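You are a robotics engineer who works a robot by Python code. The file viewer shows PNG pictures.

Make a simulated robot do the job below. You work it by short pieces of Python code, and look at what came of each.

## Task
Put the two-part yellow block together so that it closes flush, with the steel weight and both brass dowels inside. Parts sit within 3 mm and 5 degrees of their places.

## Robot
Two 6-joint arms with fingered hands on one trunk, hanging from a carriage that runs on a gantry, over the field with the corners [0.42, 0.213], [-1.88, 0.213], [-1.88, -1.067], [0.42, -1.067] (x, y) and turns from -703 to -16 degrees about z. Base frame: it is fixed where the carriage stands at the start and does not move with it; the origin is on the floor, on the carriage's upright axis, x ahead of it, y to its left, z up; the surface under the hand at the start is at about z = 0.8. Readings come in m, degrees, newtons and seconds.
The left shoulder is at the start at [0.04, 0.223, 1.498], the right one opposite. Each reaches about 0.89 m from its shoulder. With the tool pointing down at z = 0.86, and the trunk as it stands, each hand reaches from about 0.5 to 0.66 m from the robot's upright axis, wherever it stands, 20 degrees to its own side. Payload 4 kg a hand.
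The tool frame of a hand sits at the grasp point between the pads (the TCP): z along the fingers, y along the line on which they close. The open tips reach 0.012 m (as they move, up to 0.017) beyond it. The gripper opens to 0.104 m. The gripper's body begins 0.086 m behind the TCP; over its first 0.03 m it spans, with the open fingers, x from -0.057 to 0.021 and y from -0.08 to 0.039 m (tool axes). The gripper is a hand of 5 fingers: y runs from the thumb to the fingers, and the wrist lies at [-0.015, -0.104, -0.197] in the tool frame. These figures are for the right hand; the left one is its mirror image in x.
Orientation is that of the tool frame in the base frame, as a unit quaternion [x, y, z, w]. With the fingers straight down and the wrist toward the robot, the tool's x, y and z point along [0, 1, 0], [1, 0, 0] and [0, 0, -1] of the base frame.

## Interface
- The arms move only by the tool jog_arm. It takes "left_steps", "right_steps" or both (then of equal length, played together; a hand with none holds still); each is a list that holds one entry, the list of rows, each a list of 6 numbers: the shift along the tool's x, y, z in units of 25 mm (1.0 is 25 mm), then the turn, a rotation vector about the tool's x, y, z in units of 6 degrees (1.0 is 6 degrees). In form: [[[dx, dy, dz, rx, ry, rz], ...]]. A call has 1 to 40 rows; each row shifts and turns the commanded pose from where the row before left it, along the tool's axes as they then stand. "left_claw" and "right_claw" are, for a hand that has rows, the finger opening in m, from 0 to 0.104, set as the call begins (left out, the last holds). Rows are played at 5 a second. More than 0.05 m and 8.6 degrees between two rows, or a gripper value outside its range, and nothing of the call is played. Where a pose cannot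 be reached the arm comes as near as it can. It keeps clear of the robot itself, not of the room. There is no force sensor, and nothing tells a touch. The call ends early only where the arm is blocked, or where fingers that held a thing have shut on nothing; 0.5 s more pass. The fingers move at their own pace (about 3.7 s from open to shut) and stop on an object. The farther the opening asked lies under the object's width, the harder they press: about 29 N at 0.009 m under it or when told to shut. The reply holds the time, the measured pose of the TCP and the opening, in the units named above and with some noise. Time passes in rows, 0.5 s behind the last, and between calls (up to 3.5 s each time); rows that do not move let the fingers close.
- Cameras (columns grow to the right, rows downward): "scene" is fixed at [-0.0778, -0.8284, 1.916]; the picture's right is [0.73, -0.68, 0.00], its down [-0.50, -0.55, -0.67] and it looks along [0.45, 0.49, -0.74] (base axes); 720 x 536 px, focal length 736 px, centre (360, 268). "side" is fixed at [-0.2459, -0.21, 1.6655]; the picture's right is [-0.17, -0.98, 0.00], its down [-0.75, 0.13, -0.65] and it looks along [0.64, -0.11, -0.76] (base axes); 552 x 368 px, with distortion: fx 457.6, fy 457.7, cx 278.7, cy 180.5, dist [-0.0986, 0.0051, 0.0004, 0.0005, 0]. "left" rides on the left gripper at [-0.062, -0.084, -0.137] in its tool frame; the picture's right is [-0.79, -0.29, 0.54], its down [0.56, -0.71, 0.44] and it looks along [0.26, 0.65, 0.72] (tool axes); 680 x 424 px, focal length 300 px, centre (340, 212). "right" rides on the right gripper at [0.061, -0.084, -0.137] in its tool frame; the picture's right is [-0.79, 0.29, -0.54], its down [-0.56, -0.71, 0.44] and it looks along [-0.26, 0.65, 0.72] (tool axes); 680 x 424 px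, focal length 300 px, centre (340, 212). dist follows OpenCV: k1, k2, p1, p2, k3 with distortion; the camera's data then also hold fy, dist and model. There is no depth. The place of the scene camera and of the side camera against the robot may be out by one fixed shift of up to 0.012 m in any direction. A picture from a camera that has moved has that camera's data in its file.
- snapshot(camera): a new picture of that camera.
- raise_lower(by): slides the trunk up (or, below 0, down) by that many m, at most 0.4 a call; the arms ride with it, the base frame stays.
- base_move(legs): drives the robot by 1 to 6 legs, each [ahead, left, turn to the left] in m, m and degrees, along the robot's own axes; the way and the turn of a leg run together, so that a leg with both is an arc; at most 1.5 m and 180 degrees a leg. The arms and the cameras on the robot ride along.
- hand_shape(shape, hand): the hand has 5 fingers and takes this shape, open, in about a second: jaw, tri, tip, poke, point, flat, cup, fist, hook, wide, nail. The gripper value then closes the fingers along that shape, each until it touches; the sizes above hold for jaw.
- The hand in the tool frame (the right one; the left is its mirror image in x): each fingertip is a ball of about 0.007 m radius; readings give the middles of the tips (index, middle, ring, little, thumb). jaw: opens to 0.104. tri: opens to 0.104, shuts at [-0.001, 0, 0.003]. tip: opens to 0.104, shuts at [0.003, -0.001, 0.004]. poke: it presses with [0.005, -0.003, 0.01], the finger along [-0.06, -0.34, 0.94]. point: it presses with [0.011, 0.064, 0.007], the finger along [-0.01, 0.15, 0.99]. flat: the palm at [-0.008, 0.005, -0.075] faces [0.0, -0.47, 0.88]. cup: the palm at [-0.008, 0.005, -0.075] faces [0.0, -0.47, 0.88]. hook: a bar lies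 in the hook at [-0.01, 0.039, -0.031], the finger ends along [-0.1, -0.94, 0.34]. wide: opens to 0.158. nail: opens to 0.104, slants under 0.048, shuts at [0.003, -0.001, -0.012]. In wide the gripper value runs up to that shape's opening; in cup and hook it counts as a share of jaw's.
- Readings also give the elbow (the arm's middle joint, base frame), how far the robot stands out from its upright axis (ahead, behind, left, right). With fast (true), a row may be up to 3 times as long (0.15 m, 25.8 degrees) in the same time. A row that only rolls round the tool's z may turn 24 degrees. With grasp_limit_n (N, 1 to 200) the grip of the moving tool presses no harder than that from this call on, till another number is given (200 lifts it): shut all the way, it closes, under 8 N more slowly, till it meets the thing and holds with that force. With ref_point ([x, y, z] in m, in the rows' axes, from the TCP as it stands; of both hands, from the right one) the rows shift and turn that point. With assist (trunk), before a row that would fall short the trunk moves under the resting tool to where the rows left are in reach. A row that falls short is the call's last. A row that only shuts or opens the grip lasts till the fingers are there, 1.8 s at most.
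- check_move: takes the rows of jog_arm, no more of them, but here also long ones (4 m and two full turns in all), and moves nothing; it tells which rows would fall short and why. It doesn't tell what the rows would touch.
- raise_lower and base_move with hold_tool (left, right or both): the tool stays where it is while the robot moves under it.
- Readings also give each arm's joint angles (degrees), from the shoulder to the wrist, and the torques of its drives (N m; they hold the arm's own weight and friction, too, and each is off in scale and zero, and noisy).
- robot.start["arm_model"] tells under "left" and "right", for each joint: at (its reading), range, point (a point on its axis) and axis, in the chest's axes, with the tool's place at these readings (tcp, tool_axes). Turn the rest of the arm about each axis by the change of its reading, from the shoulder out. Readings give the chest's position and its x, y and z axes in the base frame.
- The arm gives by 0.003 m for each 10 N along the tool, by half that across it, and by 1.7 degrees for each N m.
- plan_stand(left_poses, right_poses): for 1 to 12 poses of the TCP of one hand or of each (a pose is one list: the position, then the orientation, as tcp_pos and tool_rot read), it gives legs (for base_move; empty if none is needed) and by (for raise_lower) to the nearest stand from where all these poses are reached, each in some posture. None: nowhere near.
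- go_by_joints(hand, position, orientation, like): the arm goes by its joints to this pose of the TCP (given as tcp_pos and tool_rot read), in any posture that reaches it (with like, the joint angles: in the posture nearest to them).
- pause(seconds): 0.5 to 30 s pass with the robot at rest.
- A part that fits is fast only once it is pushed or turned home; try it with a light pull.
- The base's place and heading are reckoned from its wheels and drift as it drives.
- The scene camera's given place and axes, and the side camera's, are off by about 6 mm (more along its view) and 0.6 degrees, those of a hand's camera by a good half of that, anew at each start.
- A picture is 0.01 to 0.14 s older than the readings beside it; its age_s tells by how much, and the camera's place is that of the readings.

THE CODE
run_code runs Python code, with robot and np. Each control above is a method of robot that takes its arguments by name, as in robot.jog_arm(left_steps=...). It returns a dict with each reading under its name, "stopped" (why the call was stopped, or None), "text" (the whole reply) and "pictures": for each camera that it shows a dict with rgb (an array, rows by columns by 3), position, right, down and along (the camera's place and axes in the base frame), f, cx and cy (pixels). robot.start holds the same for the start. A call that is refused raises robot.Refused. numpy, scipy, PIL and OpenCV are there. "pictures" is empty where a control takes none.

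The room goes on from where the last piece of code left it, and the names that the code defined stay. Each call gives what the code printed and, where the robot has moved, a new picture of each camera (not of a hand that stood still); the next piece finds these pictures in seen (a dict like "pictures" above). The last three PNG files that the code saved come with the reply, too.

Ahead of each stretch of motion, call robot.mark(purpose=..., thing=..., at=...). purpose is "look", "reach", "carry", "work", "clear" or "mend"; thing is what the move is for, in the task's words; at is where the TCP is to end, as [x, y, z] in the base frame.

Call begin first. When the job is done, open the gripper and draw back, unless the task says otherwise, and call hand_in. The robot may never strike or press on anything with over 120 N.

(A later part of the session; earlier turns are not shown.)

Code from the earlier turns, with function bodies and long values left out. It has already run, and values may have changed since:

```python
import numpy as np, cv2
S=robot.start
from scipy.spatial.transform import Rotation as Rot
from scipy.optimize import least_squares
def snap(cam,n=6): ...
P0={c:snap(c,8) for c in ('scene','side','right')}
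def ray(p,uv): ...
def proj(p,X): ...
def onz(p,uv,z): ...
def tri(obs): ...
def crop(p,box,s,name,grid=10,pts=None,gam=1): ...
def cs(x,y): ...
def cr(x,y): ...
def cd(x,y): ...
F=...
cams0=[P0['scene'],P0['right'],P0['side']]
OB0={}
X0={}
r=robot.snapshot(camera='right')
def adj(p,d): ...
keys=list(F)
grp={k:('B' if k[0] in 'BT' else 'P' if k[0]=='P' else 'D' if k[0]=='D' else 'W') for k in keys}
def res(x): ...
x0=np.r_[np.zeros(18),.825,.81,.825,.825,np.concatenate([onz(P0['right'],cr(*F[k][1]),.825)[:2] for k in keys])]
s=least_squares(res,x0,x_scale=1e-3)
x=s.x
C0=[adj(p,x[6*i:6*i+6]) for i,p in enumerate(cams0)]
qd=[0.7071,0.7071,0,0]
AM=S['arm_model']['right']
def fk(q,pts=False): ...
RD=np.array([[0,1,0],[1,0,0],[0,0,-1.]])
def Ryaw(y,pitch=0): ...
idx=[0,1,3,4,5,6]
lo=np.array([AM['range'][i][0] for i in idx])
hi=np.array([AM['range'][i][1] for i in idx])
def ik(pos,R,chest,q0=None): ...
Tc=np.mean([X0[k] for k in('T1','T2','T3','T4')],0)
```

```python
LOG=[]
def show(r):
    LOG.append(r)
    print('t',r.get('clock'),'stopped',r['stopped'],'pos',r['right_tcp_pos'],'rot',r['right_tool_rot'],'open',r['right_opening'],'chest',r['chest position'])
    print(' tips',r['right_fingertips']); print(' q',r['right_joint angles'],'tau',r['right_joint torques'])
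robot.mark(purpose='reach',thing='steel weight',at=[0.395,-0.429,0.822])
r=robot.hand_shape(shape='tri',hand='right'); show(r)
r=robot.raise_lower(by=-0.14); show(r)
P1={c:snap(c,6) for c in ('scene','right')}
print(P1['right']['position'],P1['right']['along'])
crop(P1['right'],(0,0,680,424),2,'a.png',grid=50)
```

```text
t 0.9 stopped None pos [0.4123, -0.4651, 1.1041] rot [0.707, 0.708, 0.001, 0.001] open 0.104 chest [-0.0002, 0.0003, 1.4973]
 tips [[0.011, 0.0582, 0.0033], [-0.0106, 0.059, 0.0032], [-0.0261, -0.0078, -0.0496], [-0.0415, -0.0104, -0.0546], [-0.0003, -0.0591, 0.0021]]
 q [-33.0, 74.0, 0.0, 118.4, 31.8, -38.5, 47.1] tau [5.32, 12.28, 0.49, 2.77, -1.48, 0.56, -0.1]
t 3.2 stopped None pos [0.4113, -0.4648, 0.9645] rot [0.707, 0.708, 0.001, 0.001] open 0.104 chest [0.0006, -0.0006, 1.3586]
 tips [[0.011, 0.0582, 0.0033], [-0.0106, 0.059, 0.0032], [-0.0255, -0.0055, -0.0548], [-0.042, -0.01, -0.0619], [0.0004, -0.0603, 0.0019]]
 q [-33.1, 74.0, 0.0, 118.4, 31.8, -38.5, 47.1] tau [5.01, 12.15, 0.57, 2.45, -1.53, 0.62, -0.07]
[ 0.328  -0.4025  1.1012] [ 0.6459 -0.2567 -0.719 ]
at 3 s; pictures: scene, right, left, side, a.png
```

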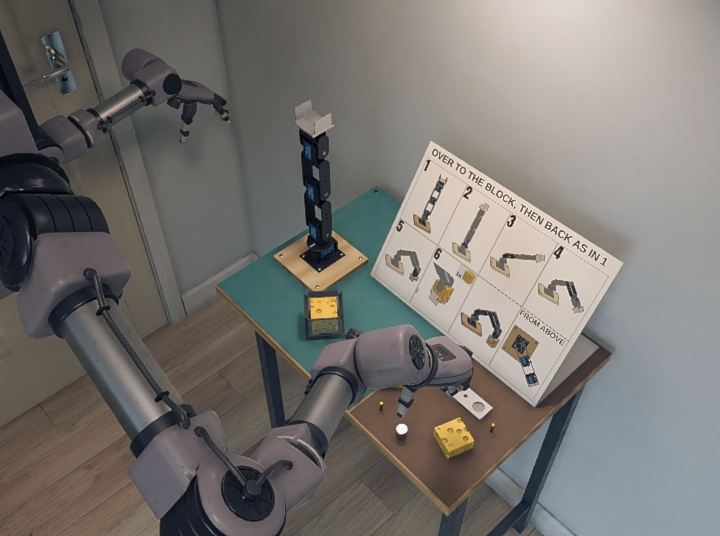

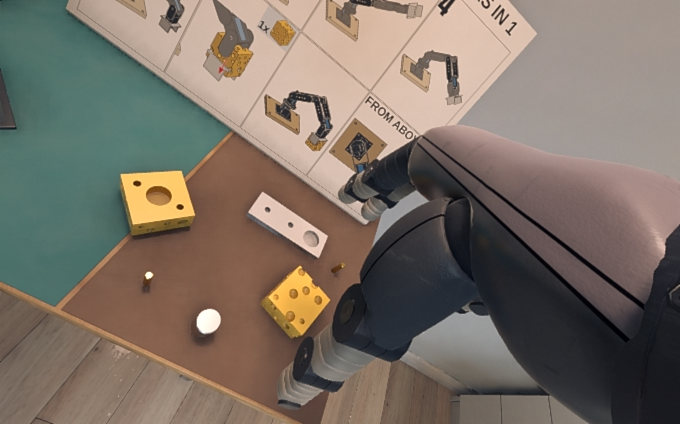

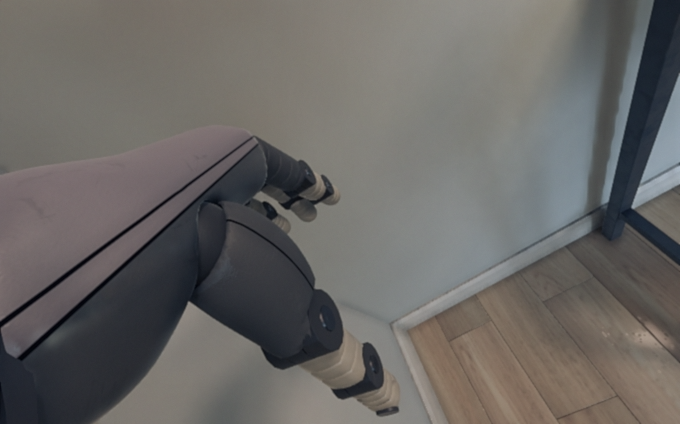

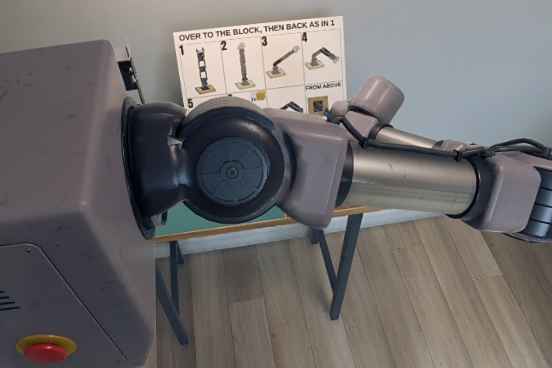

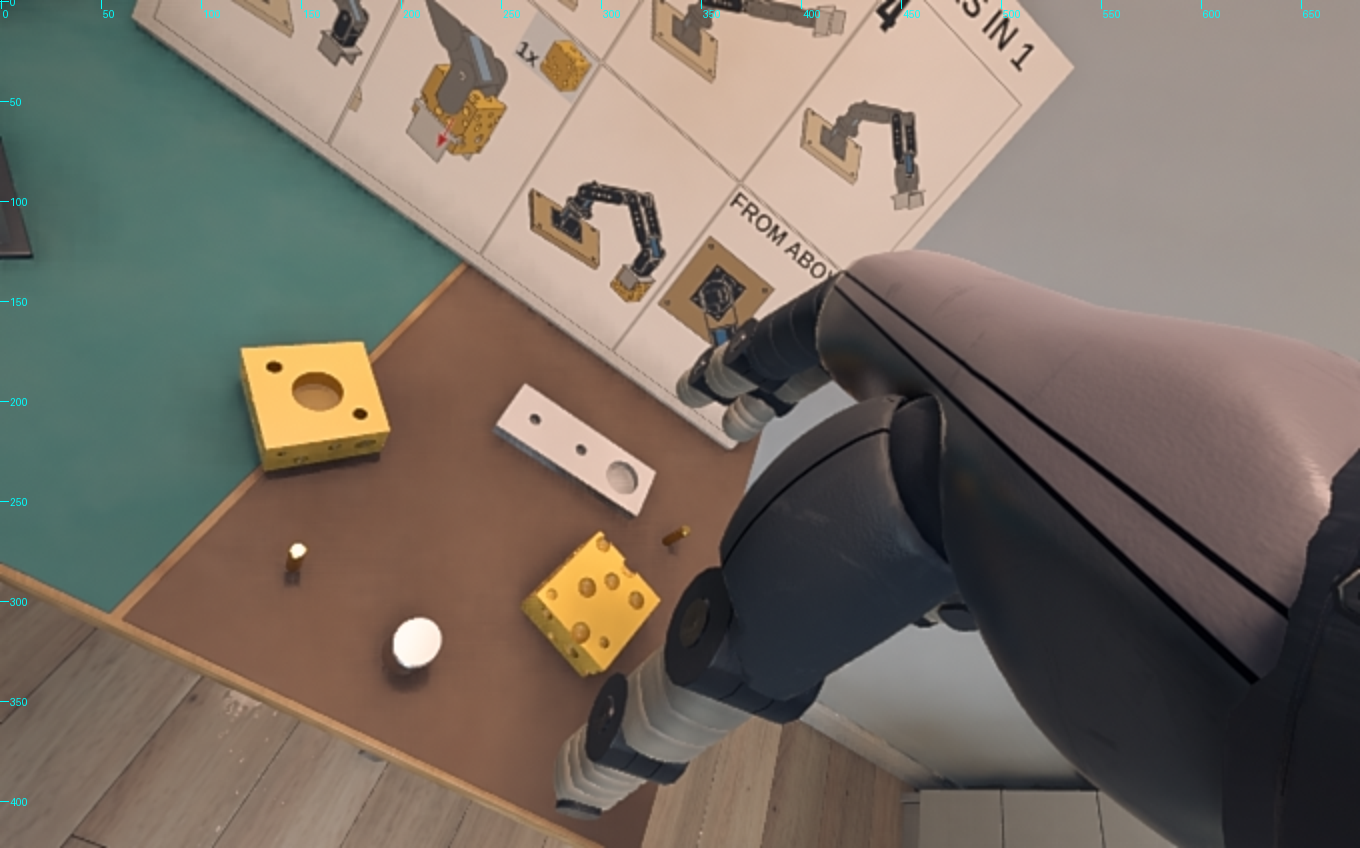

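```python
crop(P1['right'],(110,160,205,245),12,'a.png')
crop(P1['right'],(250,250,355,345),11,'b.png')
crop(P1['right'],(130,260,235,350),11,'c.png')
```

```text
at 3 s; pictures: a.png, b.png, c.png
```

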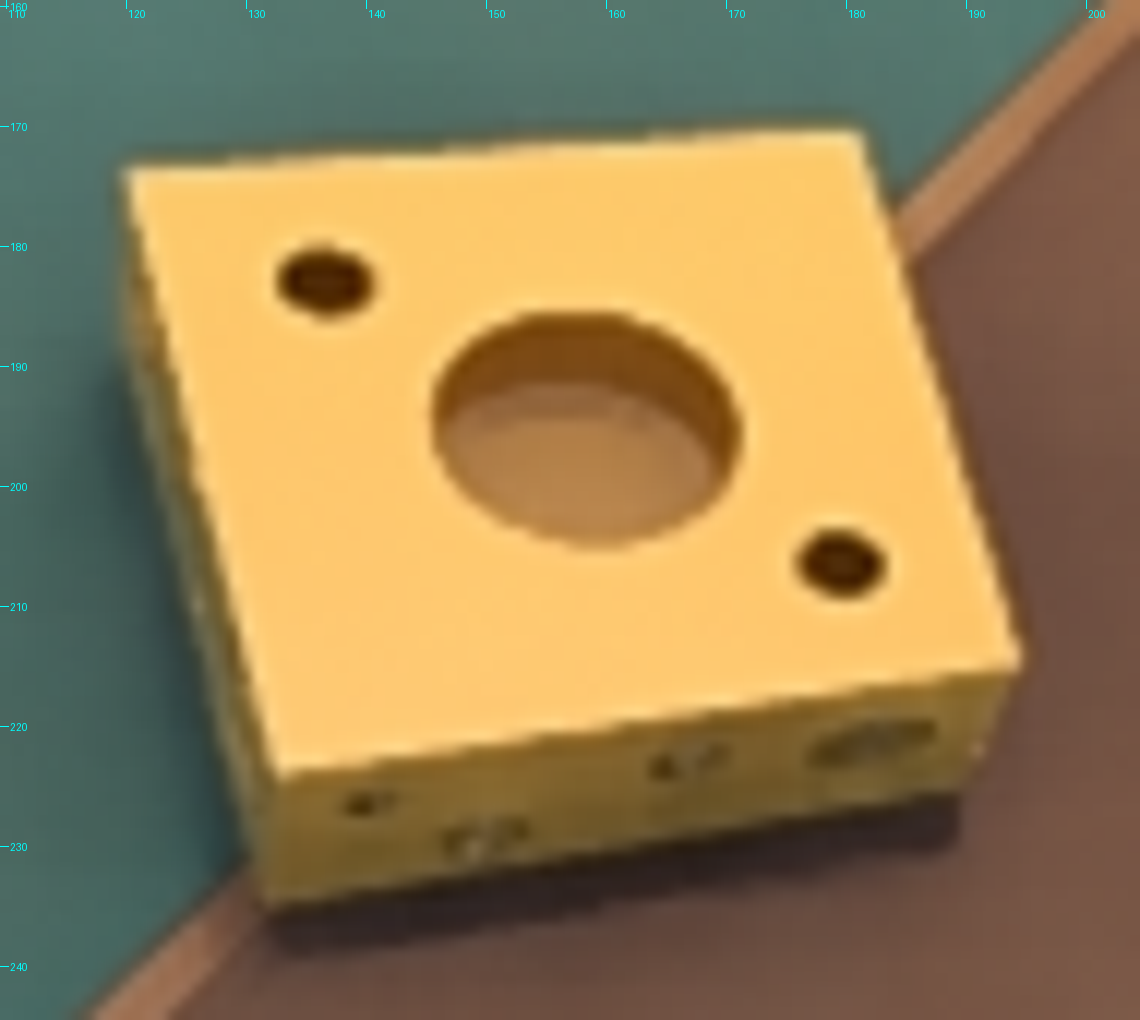

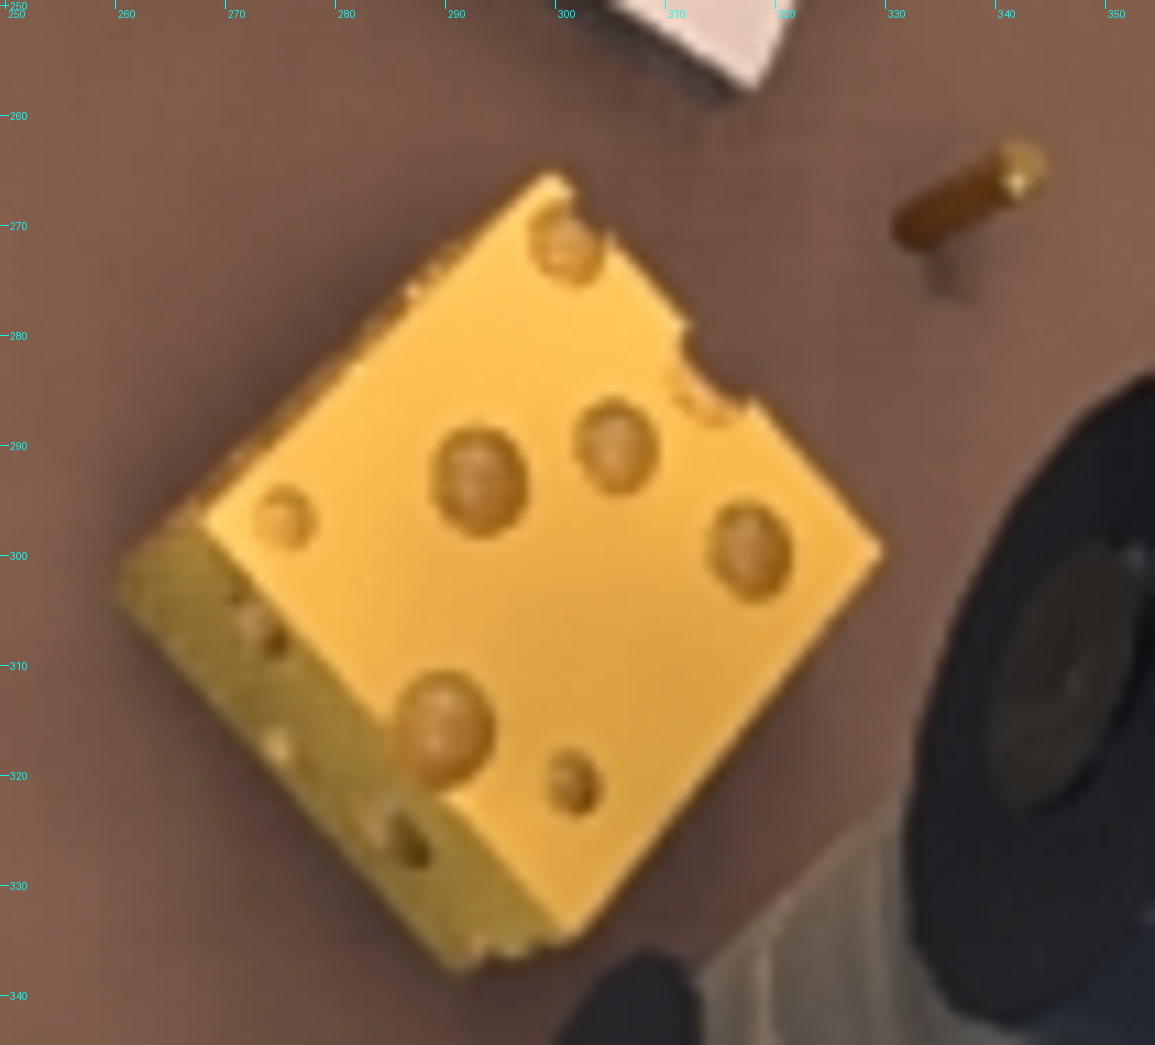

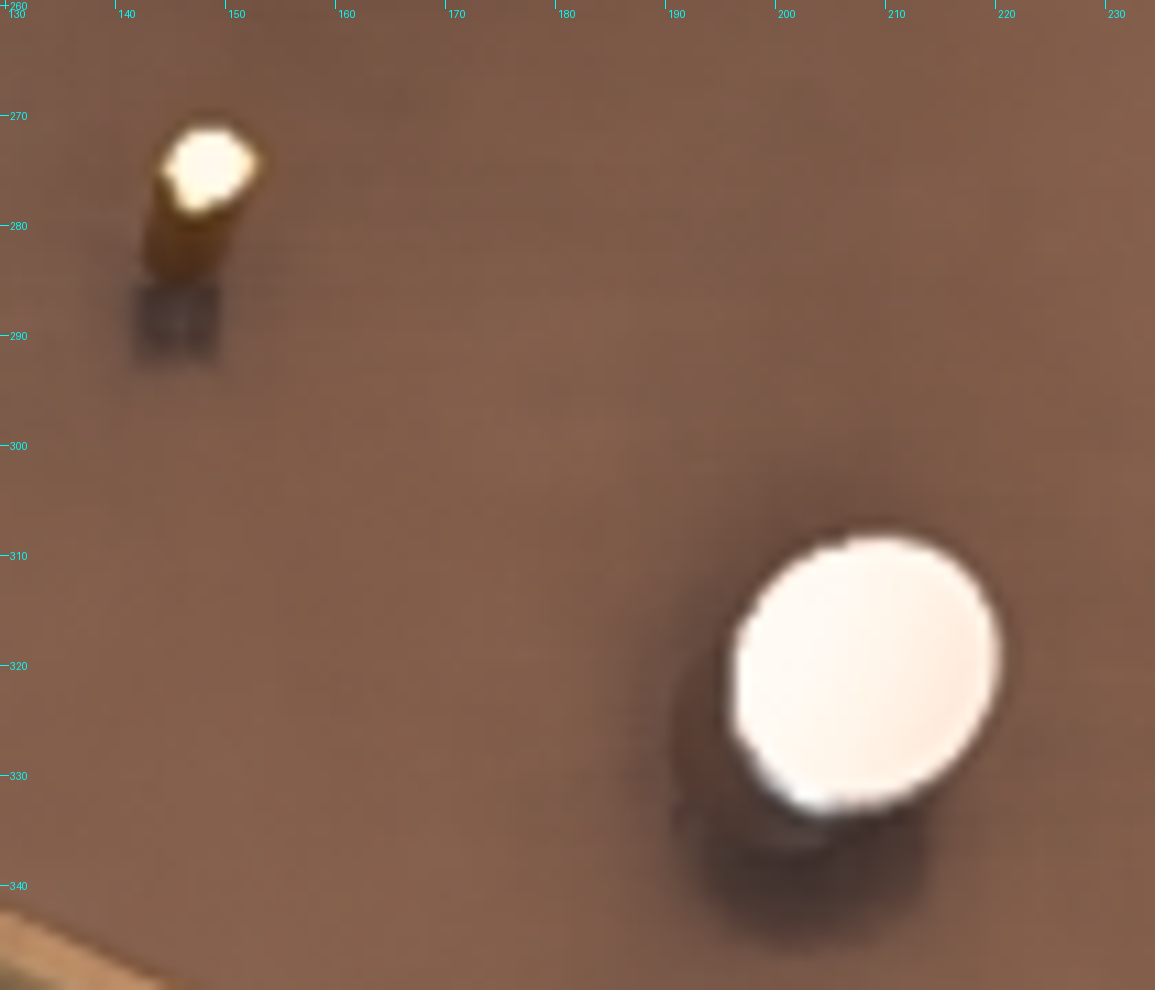

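```python
def cc(box,s): return lambda x,y: np.array([box[0]+x/s-.5,box[1]+y/s-.5])
from scipy.spatial.transform import Slerp
CMD={'p':np.array([0.4120,-0.4651,0.9643]),'R':RD.copy()}
def rows_to(way,p,R):
    rows=[]
    for p1,R1,n in way:
        p1=np.array(p1,float); R1=R if R1 is None else R1
        sl=Slerp([0,1],Rot.from_matrix([R,R1])); p0=p.copy()
        for i in range(1,n+1):
            pn=p0+(p1-p0)*i/n; Rn=sl(i/n).as_matrix()
            rows.append([float(v) for v in np.r_[R.T@(pn-p)/.025,np.degrees(Rot.from_matrix(R.T@Rn).as_rotvec())/6]])
            p,R=pn,Rn
    return rows,p,R
def go(way,claw=None,**kw):
    rows,p,R=rows_to(way,CMD['p'].copy(),CMD['R'].copy())
    if claw is not None: kw['right_claw']=claw
    r=robot.jog_arm(right_steps=[rows],**kw)
    CMD['p'],CMD['R']=p,R; r['cmd']=(p.copy(),R.copy()); show(r)
    Rm=Rot.from_quat(r['right_tool_rot']).as_matrix()
    print(' cmd',p.round(4),'err mm',((np.array(r['right_tcp_pos'])-p)*1e3).round(1),'deg',np.degrees(Rot.from_matrix(Rm@R.T).as_rotvec()).round(2))
    if r['stopped']: print(r['text'])
    return r
robot.mark(purpose='reach',thing='steel weight',at=[0.395,-0.428,0.822])
r=go([([0.395,-0.428,0.89],RD,6),([0.395,-0.428,0.865],RD,3)],claw=0.045)
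P2={c:snap(c,6) for c in ('scene','right')}; P2['right']['rd']=r
crop(P2['right'],(60,60,420,400),3,'a.png',grid=50)
```

```text
t 5.2 stopped None pos [0.3973, -0.4281, 0.8637] rot [0.706, 0.708, 0.001, -0.001] open 0.0449 chest [0.0006, -0.0005, 1.3585]
 tips [[0.008, 0.0303, 0.0036], [-0.0103, 0.0296, 0.0045], [-0.0255, -0.0055, -0.0548], [-0.042, -0.01, -0.0619], [0.0004, -0.0301, 0.0029]]
 q [-20.2, 37.8, 0.0, 111.2, 25.4, -51.0, 16.5] tau [4.04, 9.63, 0.6, 5.03, -1.59, 0.86, -0.09]
 cmd [ 0.395 -0.428  0.865] err mm [ 2.3 -0.1 -1.3] deg [0.16 0.   0.16]
at 5 s; pictures: scene, right, side, a.png
```

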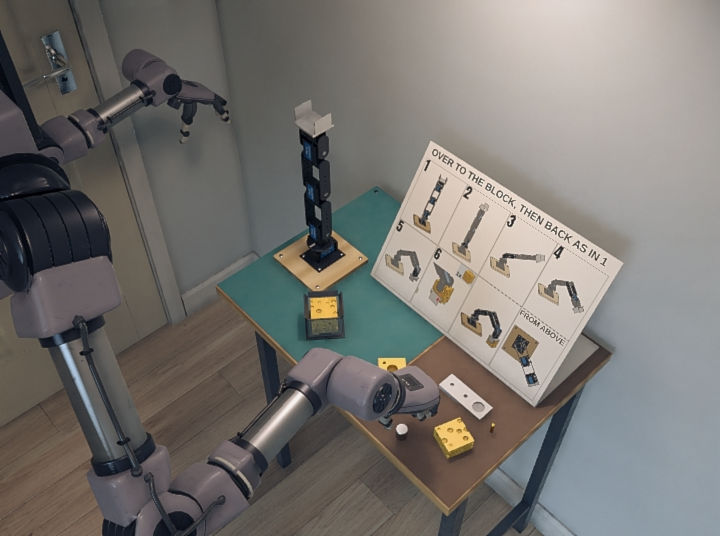

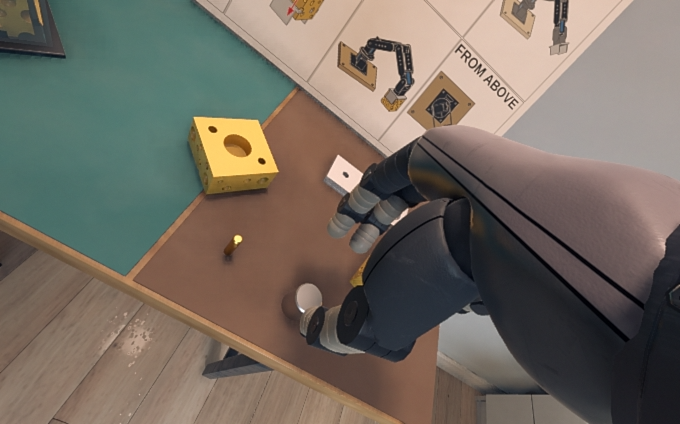

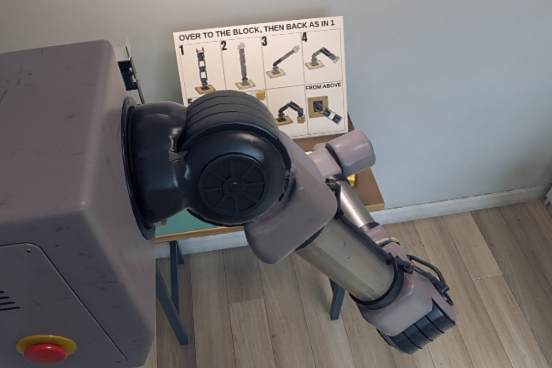

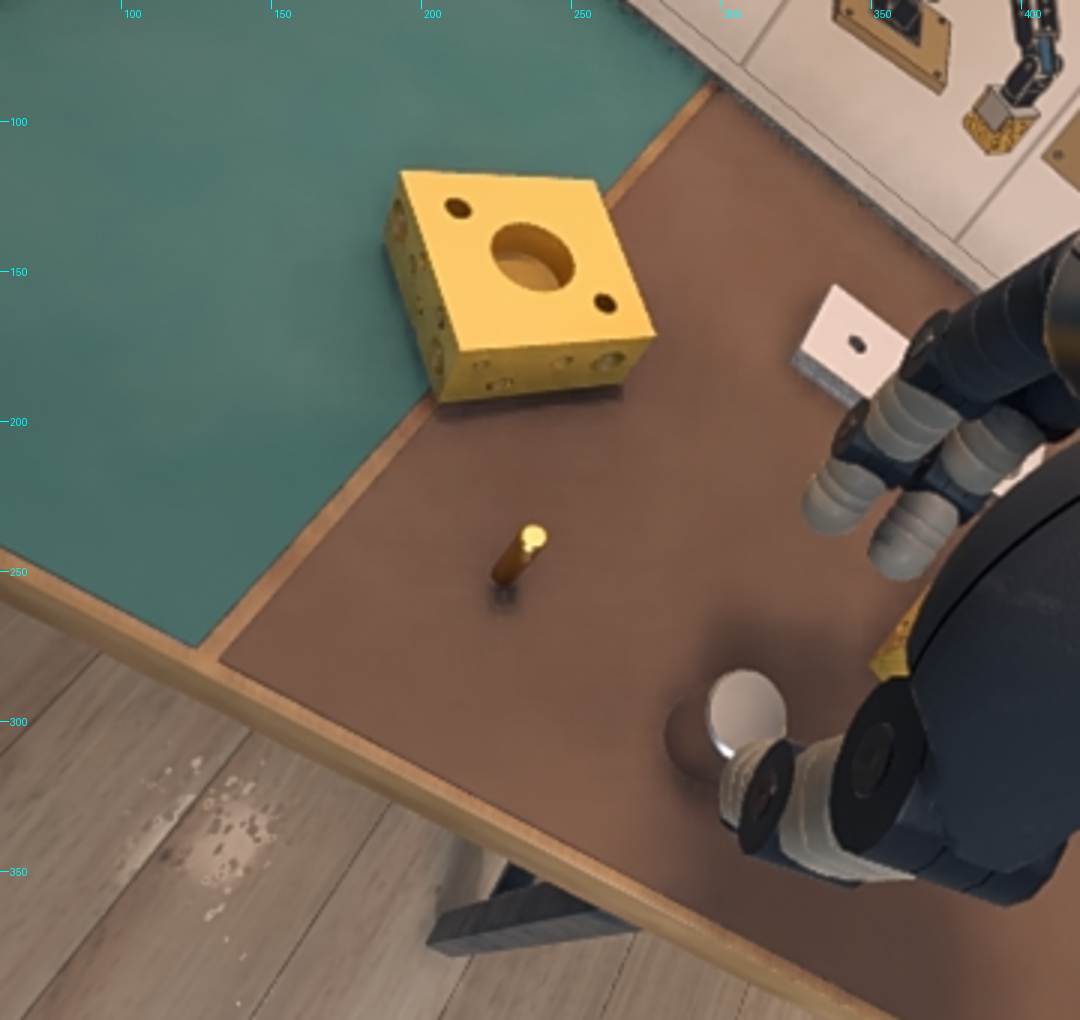

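```python
print(P2['right']['position'],P2['right']['along'],r['pictures'].keys(),r['pictures']['right']['position'] if 'right' in r['pictures'] else None, seen['right']['position'],seen['right']['along'])
P2b=snap('right',6); print(P2b['position'],P2b['along'])
crop(P2b,(180,105,290,205),10,'a.png')
crop(P2b,(270,200,390,340),8,'b.png')
crop(P2b,(210,225,260,270),16,'c.png')
```

```text
[ 0.312  -0.3649  1.0009] [ 0.6457 -0.2572 -0.719 ] dict_keys([]) None [ 0.312  -0.3649  1.0009] [ 0.6457 -0.2572 -0.719 ]
[ 0.312  -0.3649  1.0009] [ 0.6457 -0.2572 -0.719 ]
at 5 s; pictures: a.png, b.png, c.png
```

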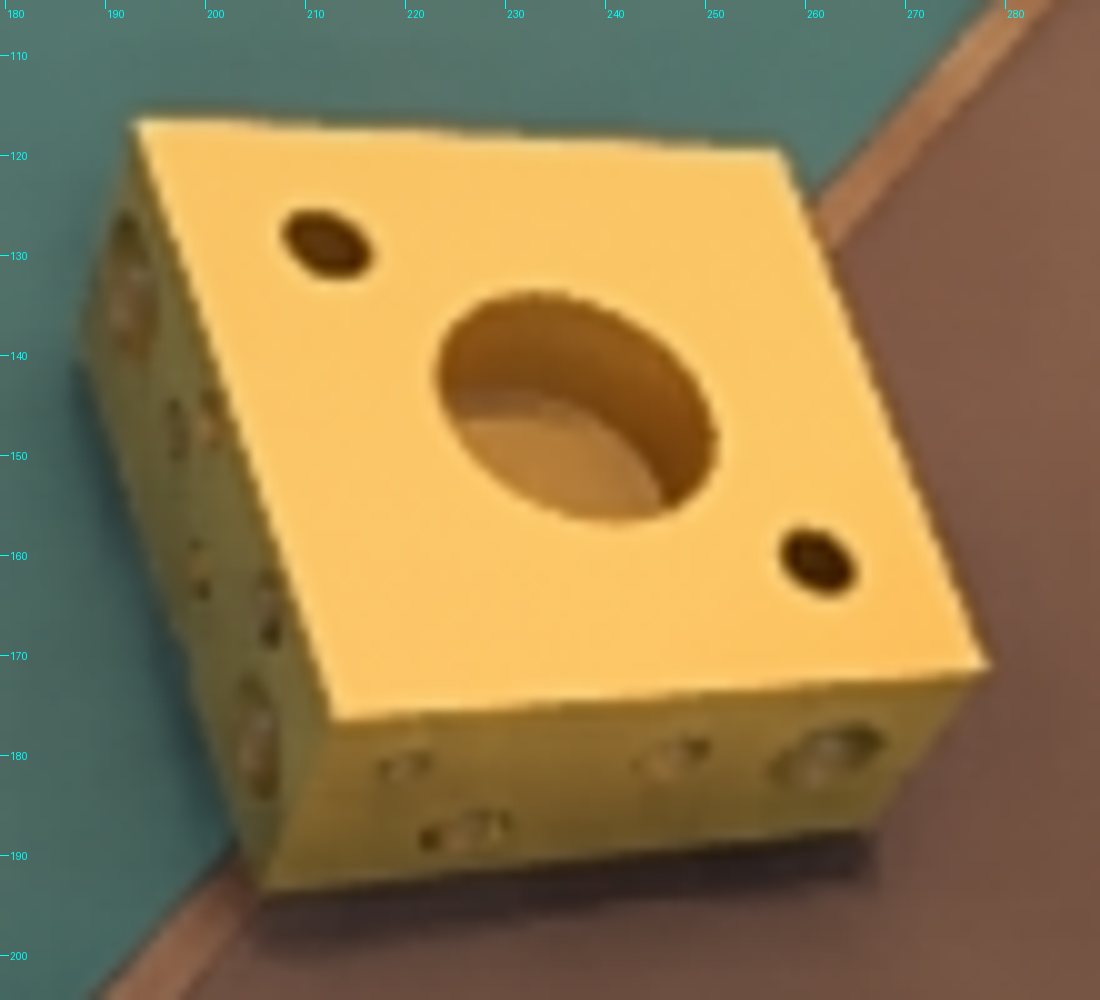

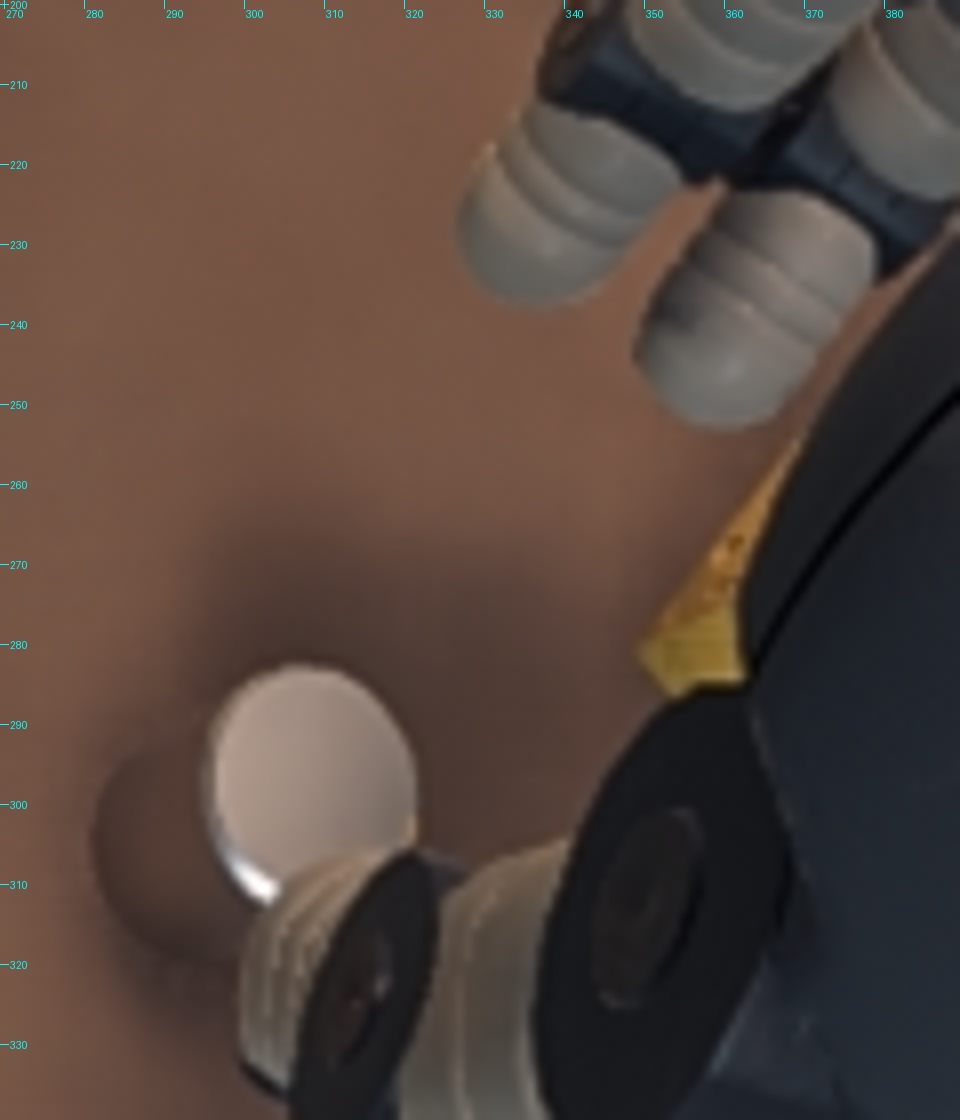

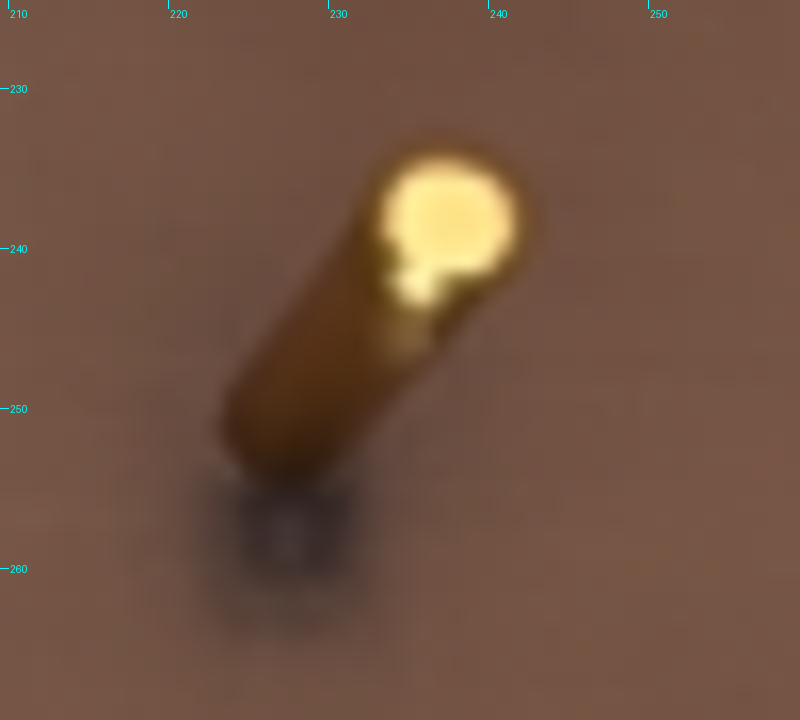

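```python
from scipy.ndimage import map_coordinates, gaussian_filter1d
def edge_at(img,uv,n,w=3.,sign=-1,minc=25):
    t=np.arange(-w-2,w+2.01,.125); tn=np.array([-n[1],n[0]])
    pr=np.mean([map_coordinates(img,[uv[1]+n[1]*t+tn[1]*k,uv[0]+n[0]*t+tn[0]*k],order=1,mode='nearest') for k in(-.5,0,.5)],0)
    g=gaussian_filter1d(pr,4,order=1)*8*sign
    gg=np.where(abs(t)<=w,g,-1e9); i=int(np.argmax(gg))
    if g[i]<minc or abs(t[i])>w-.1: return None
    m=abs(t-t[i])<=1.25; wt=np.clip(g[m]-.3*g[i],0,None)
    return uv+n*(wt@t[m]/wt.sum())
def rot2(a): a=np.radians(a); return np.array([[np.cos(a),-np.sin(a)],[np.sin(a),np.cos(a)]])
def homog(cor_xy,cor_uv): return cv2.getPerspectiveTransform(np.float32(cor_xy),np.float32(cor_uv))
def Hp(H,P): P=np.atleast_2d(P); q=np.c_[P,np.ones(len(P))]@H.T; return q[:,:2]/q[:,2:]
# block frame (mm): B1=(+,+) B2=(+,-) B3=(-,-) B4=(-,+), yaw about 48 deg
SQ=np.array([[1,1],[1,-1],[-1,-1],[-1,1.]])
def block_edges(p,H,holes=True,hs=24.5,w=2.5,mask=None,minc=25):
    img=p['rgb'][...,0].astype(float); out=[]
    def tryp(kind,P,N):
        uv=Hp(H,P)[0]; T=np.array([-N[1],N[0]]); t=Hp(H,P+.1*T)[0]-uv; t/=np.linalg.norm(t); n=np.array([-t[1],t[0]])
        if n@(Hp(H,P+.1*N)[0]-uv)<0: n=-n
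        if not(4<uv[0]<img.shape[1]-5 and 4<uv[1]<img.shape[0]-5): return
        if mask is not None and not mask(kind,uv): return
        e=edge_at(img,uv,n,w,minc=minc)
        if e is None: return
        c=p['rgb'][int(round(e[1]-2*n[1])),int(round(e[0]-2*n[0]))].astype(float)
        if c[0]>120 and c[2]<.68*c[0] and c[1]>.62*c[0]: out.append((kind,e))
    for k,N in enumerate(np.array([[1,0],[0,-1],[-1,0],[0,1.]])):
        for s in np.linspace(-21,21,22): tryp('e%d'%k,N*hs+s*np.array([-N[1],N[0]]),N)
    if holes:
        for kind,c,rr,n in (('c',(0,0),10.3,32),('h1',(14,14),3.3,12),('h2',(-14,-14),3.3,12)):
            for a in np.arange(n)*2*np.pi/n:
                N=np.array([np.cos(a),np.sin(a)]); tryp(kind,np.array(c)+rr*N,-N)
    return out
f1=cc((110,160),12); f2=cc((180,105),10)
VIEWS=[]
def addview(p,cor,pts={},fixed=None,**kw):
    H=homog(SQ*24.5,cor); E=block_edges(p,H,**kw) if cor is not None else []
    VIEWS.append(dict(p=p,E=E,pts=dict(pts),fixed=fixed)); print(len(E),'edge points')
pk=['D1','D2','W','T1','T2','T3','T4','Ph1','Ph2','Pc','P1','P2','P3','P4']
addview(P0['scene'],[cs(64,103),cs(283,104),cs(297,287),cs(73,289)],{k:cs(*F[k][0]) for k in pk},fixed=0,w=1.5,holes=True,mask=lambda k,uv:k[0]!='h' and not(uv[0]>398 and uv[1]<366))
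addview(P0['side'],[cd(*F[k][2]) for k in('B1','B2','B3','B4')],{k:cd(*F[k][2]) for k in pk},fixed=1,w=1.5,mask=lambda k,uv:k[0]!='h')
addview(P0['right'],[cr(*F[k][1]) for k in('B1','B2','B3','B4')],{k:cr(*F[k][1]) for k in pk})
g=cc((250,250),11);h=cc((130,260),11);g2=cc((0,0),2)
addview(P1['right'],[f1(122,168),f1(861,129),f1(1024,664),f1(278,780)],dict(T1=g(202,517),T2=g(550,168),T3=g(886,550),T4=g(571,941),D2=g(1020,167),D1=h(211,163),W=h(868,668),Ph1=g2(535,419),Ph2=g2(581,450),Pc=g2(622,477.5),B4b=f1(265,912),B3b=f1(963,790),T1b=g(112,586),T4b=g(457,976)))
addview(P2b,[f2(131,117),f2(782,149),f2(993,668),f2(334,722)],dict(D1=cc((210,225),16)(448,217),W=cc((270,200),8)(315,783),Ph1=cc((60,60),3)(857,344),B4b=f2(262,894),B3b=f2(870,828),B1b=f2(80,340)))
def BA(sp=.0004,sr=.08,verbose=True):
    names=sorted({k for v in VIEWS for k in v['pts'] if not k.endswith('b')})
    zg={'T':0,'P':1,'D':2,'W':3}
    hv=[i for i,v in enumerate(VIEWS) if v['fixed'] is None]
    def unpack(x):
        d=dict(mount=x[:6],fix=x[6:18].reshape(2,6),B=x[18:21],hs=x[21],rc=x[22],rh=x[23],h1=x[24:26],h2=x[26:28],bias=x[28],z=x[29:33],zt=x[33])
        d['pts']={k:np.r_[x[34+2*j:36+2*j],d['z'][zg[k[0]]]] for j,k in enumerate(names)}
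        d['dv']=dict(zip(hv,x[34+2*len(names):].reshape(-1,6)))
        for j in range(4): d['pts']['B%db'%(j+1)]=np.r_[d['B'][:2]+rot2(d['B'][2])@SQ[j]*d['hs']/1e3,d['zt']]
        for k in('T1','T2','T3','T4'): d['pts'][k+'b']=np.r_[d['pts'][k][:2],d['zt']]
        d['cams']=[adj(v['p'],d['fix'][v['fixed']]) if v['fixed'] is not None else adj(v['p'],d['mount']+d['dv'][i]) for i,v in enumerate(VIEWS)]
        return d
    def res(x):
        d=unpack(x); out=[]
        for v,c in zip(VIEWS,d['cams']):
            if v['E']: out.append(edge_res(c,v['E'],d)/.35)
            for k,uv in v['pts'].items(): out.append((proj(c,d['pts'][k])[0]-uv)/.35)
        out+=[d['mount'][:3]/.003,np.degrees(d['mount'][3:])/.35]
        for f in d['fix']: out+=[f[:3]/.009,np.degrees(f[3:])/.6]
        for f in d['dv'].values(): out+=[f[:3]/sp,np.degrees(f[3:])/sr]
        return np.concatenate(out)
    x0=np.r_[np.zeros(18),.467,-.333,48.2,24.5,10.3,3.3,14,14,-14,-14,0,.826,.811,.826,.826,.802,np.concatenate([X0[k][:2] for k in names]),np.zeros(6*len(hv))]
    s=least_squares(res,x0,x_scale='jac',loss='soft_l1'); d=unpack(s.x)
    sd=np.sqrt(np.diag(np.linalg.inv(s.jac.T@s.jac)))
    if verbose:
        U=[1e3,1e3,1e3,57.3,57.3,57.3]
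        print('cost',s.cost,len(s.fun),'mount',(d['mount']*U).round(2),'sd',(sd[:6]*U).round(2))
        for k in('B','hs','rc','rh','h1','h2','bias','z','zt'): print(k,np.round(d[k],4),end='; ')
        print('sd B',sd[18:21].round(4),sd[29].round(4))
        for k in names: print(k,d['pts'][k].round(4),end='; ')
        print()
        for i,f in d['dv'].items(): print(i,(f*U).round(2))
    return d
def onz_many(c,uv,z):
    uv=np.atleast_2d(uv); xy=np.c_[(uv[:,0]-c['cx'])/c['f'],(uv[:,1]-c['cy'])/c.get('fy',c['f'])]
    if 'dist' in c: xy=cv2.undistortPoints(xy[:,None,:].copy(),np.eye(3),np.array(c['dist']))[:,0]
    D=xy[:,:1]*c['right']+xy[:,1:]*c['down']+c['along']; return c['position']+D*((z-c['position'][2])/D[:,2:])
def edge_res(c,E,d):
    uv=np.array([e[1] for e in E]); kinds=np.array([e[0] for e in E])
    def sdist(uv):
        Q=(onz_many(c,uv,d['z'][0])[:,:2]-d['B'][:2])@rot2(d['B'][2])*1e3; o=np.zeros(len(Q))
        for k,N in enumerate(np.array([[1,0],[0,-1],[-1,0],[0,1.]])): m=kinds=='e%d'%k; o[m]=Q[m]@N-d['hs']
        for k,cn,rr in(('c',np.zeros(2),d['rc']),('h1',d['h1'],d['rh']),('h2',d['h2'],d['rh'])): m=kinds==k; o[m]=rr-np.linalg.norm(Q[m]-cn,axis=1)
        return o
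    o=sdist(uv); gx=(sdist(uv+[.05,0])-o)/.05; gy=(sdist(uv+[0,.05])-o)/.05
    return o/np.hypot(gx,gy)-d['bias']
np.set_printoptions(suppress=True,linewidth=160)
M=BA()
def toolcam(p,pos,R):
    q=dict(p); q['position']=R.T@(p['position']-pos)
    for k in('right','down','along'): q[k]=R.T@p[k]
    return q
for p,rr in ((P0['right'],S),(P1['right'],LOG[1]),(P2b,LOG[2])):
    q=toolcam(p,np.array(rr['right_tcp_pos']),Rot.from_quat(rr['right_tool_rot']).as_matrix()); print(q['position'].round(4),q['along'].round(4),q['right'].round(4))
    print('  fk',(fk(rr['right_joint angles'])[0]+rr['chest position']).round(4),rr['right_tcp_pos'])
print(proj(adj(q,M['mount']),np.array(LOG[2]['right_fingertips'])[[0,1,4]]),cc((270,200),8)(538,228),cc((270,200),8)(722,345))
```

```text
107 edge points
120 edge points
137 edge points
144 edge points
144 edge points
cost 46.090858814508394 812 mount [-0.58 -2.2  -0.06 -0.11 -0.06 -0.06] sd [2.96 3.89 2.84 0.21 0.16 0.21]
B [ 0.4681 -0.3328 47.9888]; hs 24.4344; rc 10.2442; rh 2.9815; h1 [14.0343 14.0821]; h2 [-14.0461 -14.0819]; bias 0.209; z [0.8234 0.8082 0.8227 0.8229]; zt 0.7989; sd B [0.0035 0.0035 0.2971] 0.0034
D1 [ 0.4051 -0.3697  0.8227]; D2 [ 0.514  -0.5283  0.8227]; P1 [ 0.5134 -0.4058  0.8082]; P2 [ 0.5487 -0.4056  0.8082]; P3 [ 0.5481 -0.5028  0.8082]; P4 [ 0.5127 -0.5026  0.8082]; Pc [ 0.5304 -0.4839  0.8082]; Ph1 [ 0.5311 -0.4218  0.8082]; Ph2 [ 0.5307 -0.4538  0.8082]; T1 [ 0.4372 -0.4654  0.8234]; T2 [ 0.4839 -0.4807  0.8234]; T3 [ 0.4678 -0.5277  0.8234]; T4 [ 0.4213 -0.512   0.8234]; W [ 0.3953 -0.4293  0.8229]; 
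2 [-0.06  0.07 -0.05 -0.09 -0.01  0.01]
3 [ 0.14 -0.01  0.29  0.02  0.04 -0.02]
4 [-0.08 -0.1  -0.22  0.03 -0.04  0.01]
[ 0.0615 -0.0832 -0.1366] [-0.2562  0.6449  0.72  ] [-0.7897  0.2899 -0.5407]
  fk [ 0.4126 -0.4652  1.1036] [0.4123, -0.4651, 1.1041]
[ 0.0624 -0.0828 -0.1369] [-0.2576  0.6435  0.7208] [-0.7896  0.2896 -0.5409]
  fk [ 0.4129 -0.4662  0.9645] [0.4113, -0.4648, 0.9645]
[ 0.0638 -0.0851 -0.137 ] [-0.2611  0.645   0.7183] [-0.7886  0.2867 -0.5439]
  fk [ 0.3971 -0.4279  0.865 ] [0.3973, -0.4281, 0.8637]
[[342.20408934 231.2282891 ]
 [363.28245234 247.78961295]
 [321.05451234 327.8699179 ]] [336.75 228.  ] [359.75  242.625]
at 5 s; pictures: none, as the robot has not moved
```

```python
R00=np.array(AM['tool_axes']).T; R00=Rot.from_matrix(R00).as_matrix()
TC=toolcam(P0['right'],np.array([0.4125,-0.4657,1.1034]),R00); print(TC['position'])
TC['position']=np.array([0.0617,-0.0839,-0.137])
RM=np.stack([TC['right'],TC['down'],TC['along']],1)
def toolpose(p):
    R=Rot.from_matrix(np.stack([p['right'],p['down'],p['along']],1)@RM.T).as_matrix(); return p['position']-R@TC['position'],R
for v in VIEWS[2:]:
    t,R=toolpose(v['p']); print(t.round(4),np.degrees(Rot.from_matrix(R@RD.T).as_rotvec()).round(2))
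def sph(c,X,r,n=28):
    d=X-c['position']; d/=np.linalg.norm(d); a=np.cross(d,[0,0,1]);a/=np.linalg.norm(a);b=np.cross(d,a)
    return proj(c,[X+r*(np.cos(t)*a+np.sin(t)*b) for t in np.arange(n)*2*np.pi/n])
def circ(c,X,r,n=36,R=np.eye(3)): return proj(c,[np.array(X)+r*R@np.array([np.cos(t),np.sin(t),0]) for t in np.arange(n)*2*np.pi/n])
c=adj(TC,M['mount'])
crop(P2b,(270,200,390,345),8,'a.png',pts=np.vstack([sph(c,np.array(t),.007) for t in ([0.0082,0.0297,0.0038],[-0.01,0.0297,0.0042],[0,-0.030,0.0028])]+[circ(M['cams'][4],M['pts']['W'],.01),circ(M['cams'][4],np.r_[M['pts']['W'][:2],M['zt']],.01)]))
pp=np.vstack([sph(c,np.array(t),.007) for t in ([0.011,0.058,0.003],[-0.0102,0.059,0.0036],[0,-0.0597,0.002])])
crop(P1['right'],(325,160,405,235),11,'b.png',pts=pp)
crop(P1['right'],(260,340,340,424),11,'c.png',pts=pp)
```

```text
[ 0.06215468 -0.08391137 -0.13702298]
[ 0.4125 -0.4652  1.1034] [0.04 0.02 0.04]
[ 0.4116 -0.4643  0.964 ] [-0.01  0.11 -0.04]
[ 0.3956 -0.4267  0.8637] [-0.01  0.11 -0.06]
at 5 s; pictures: a.png, b.png, c.png
```

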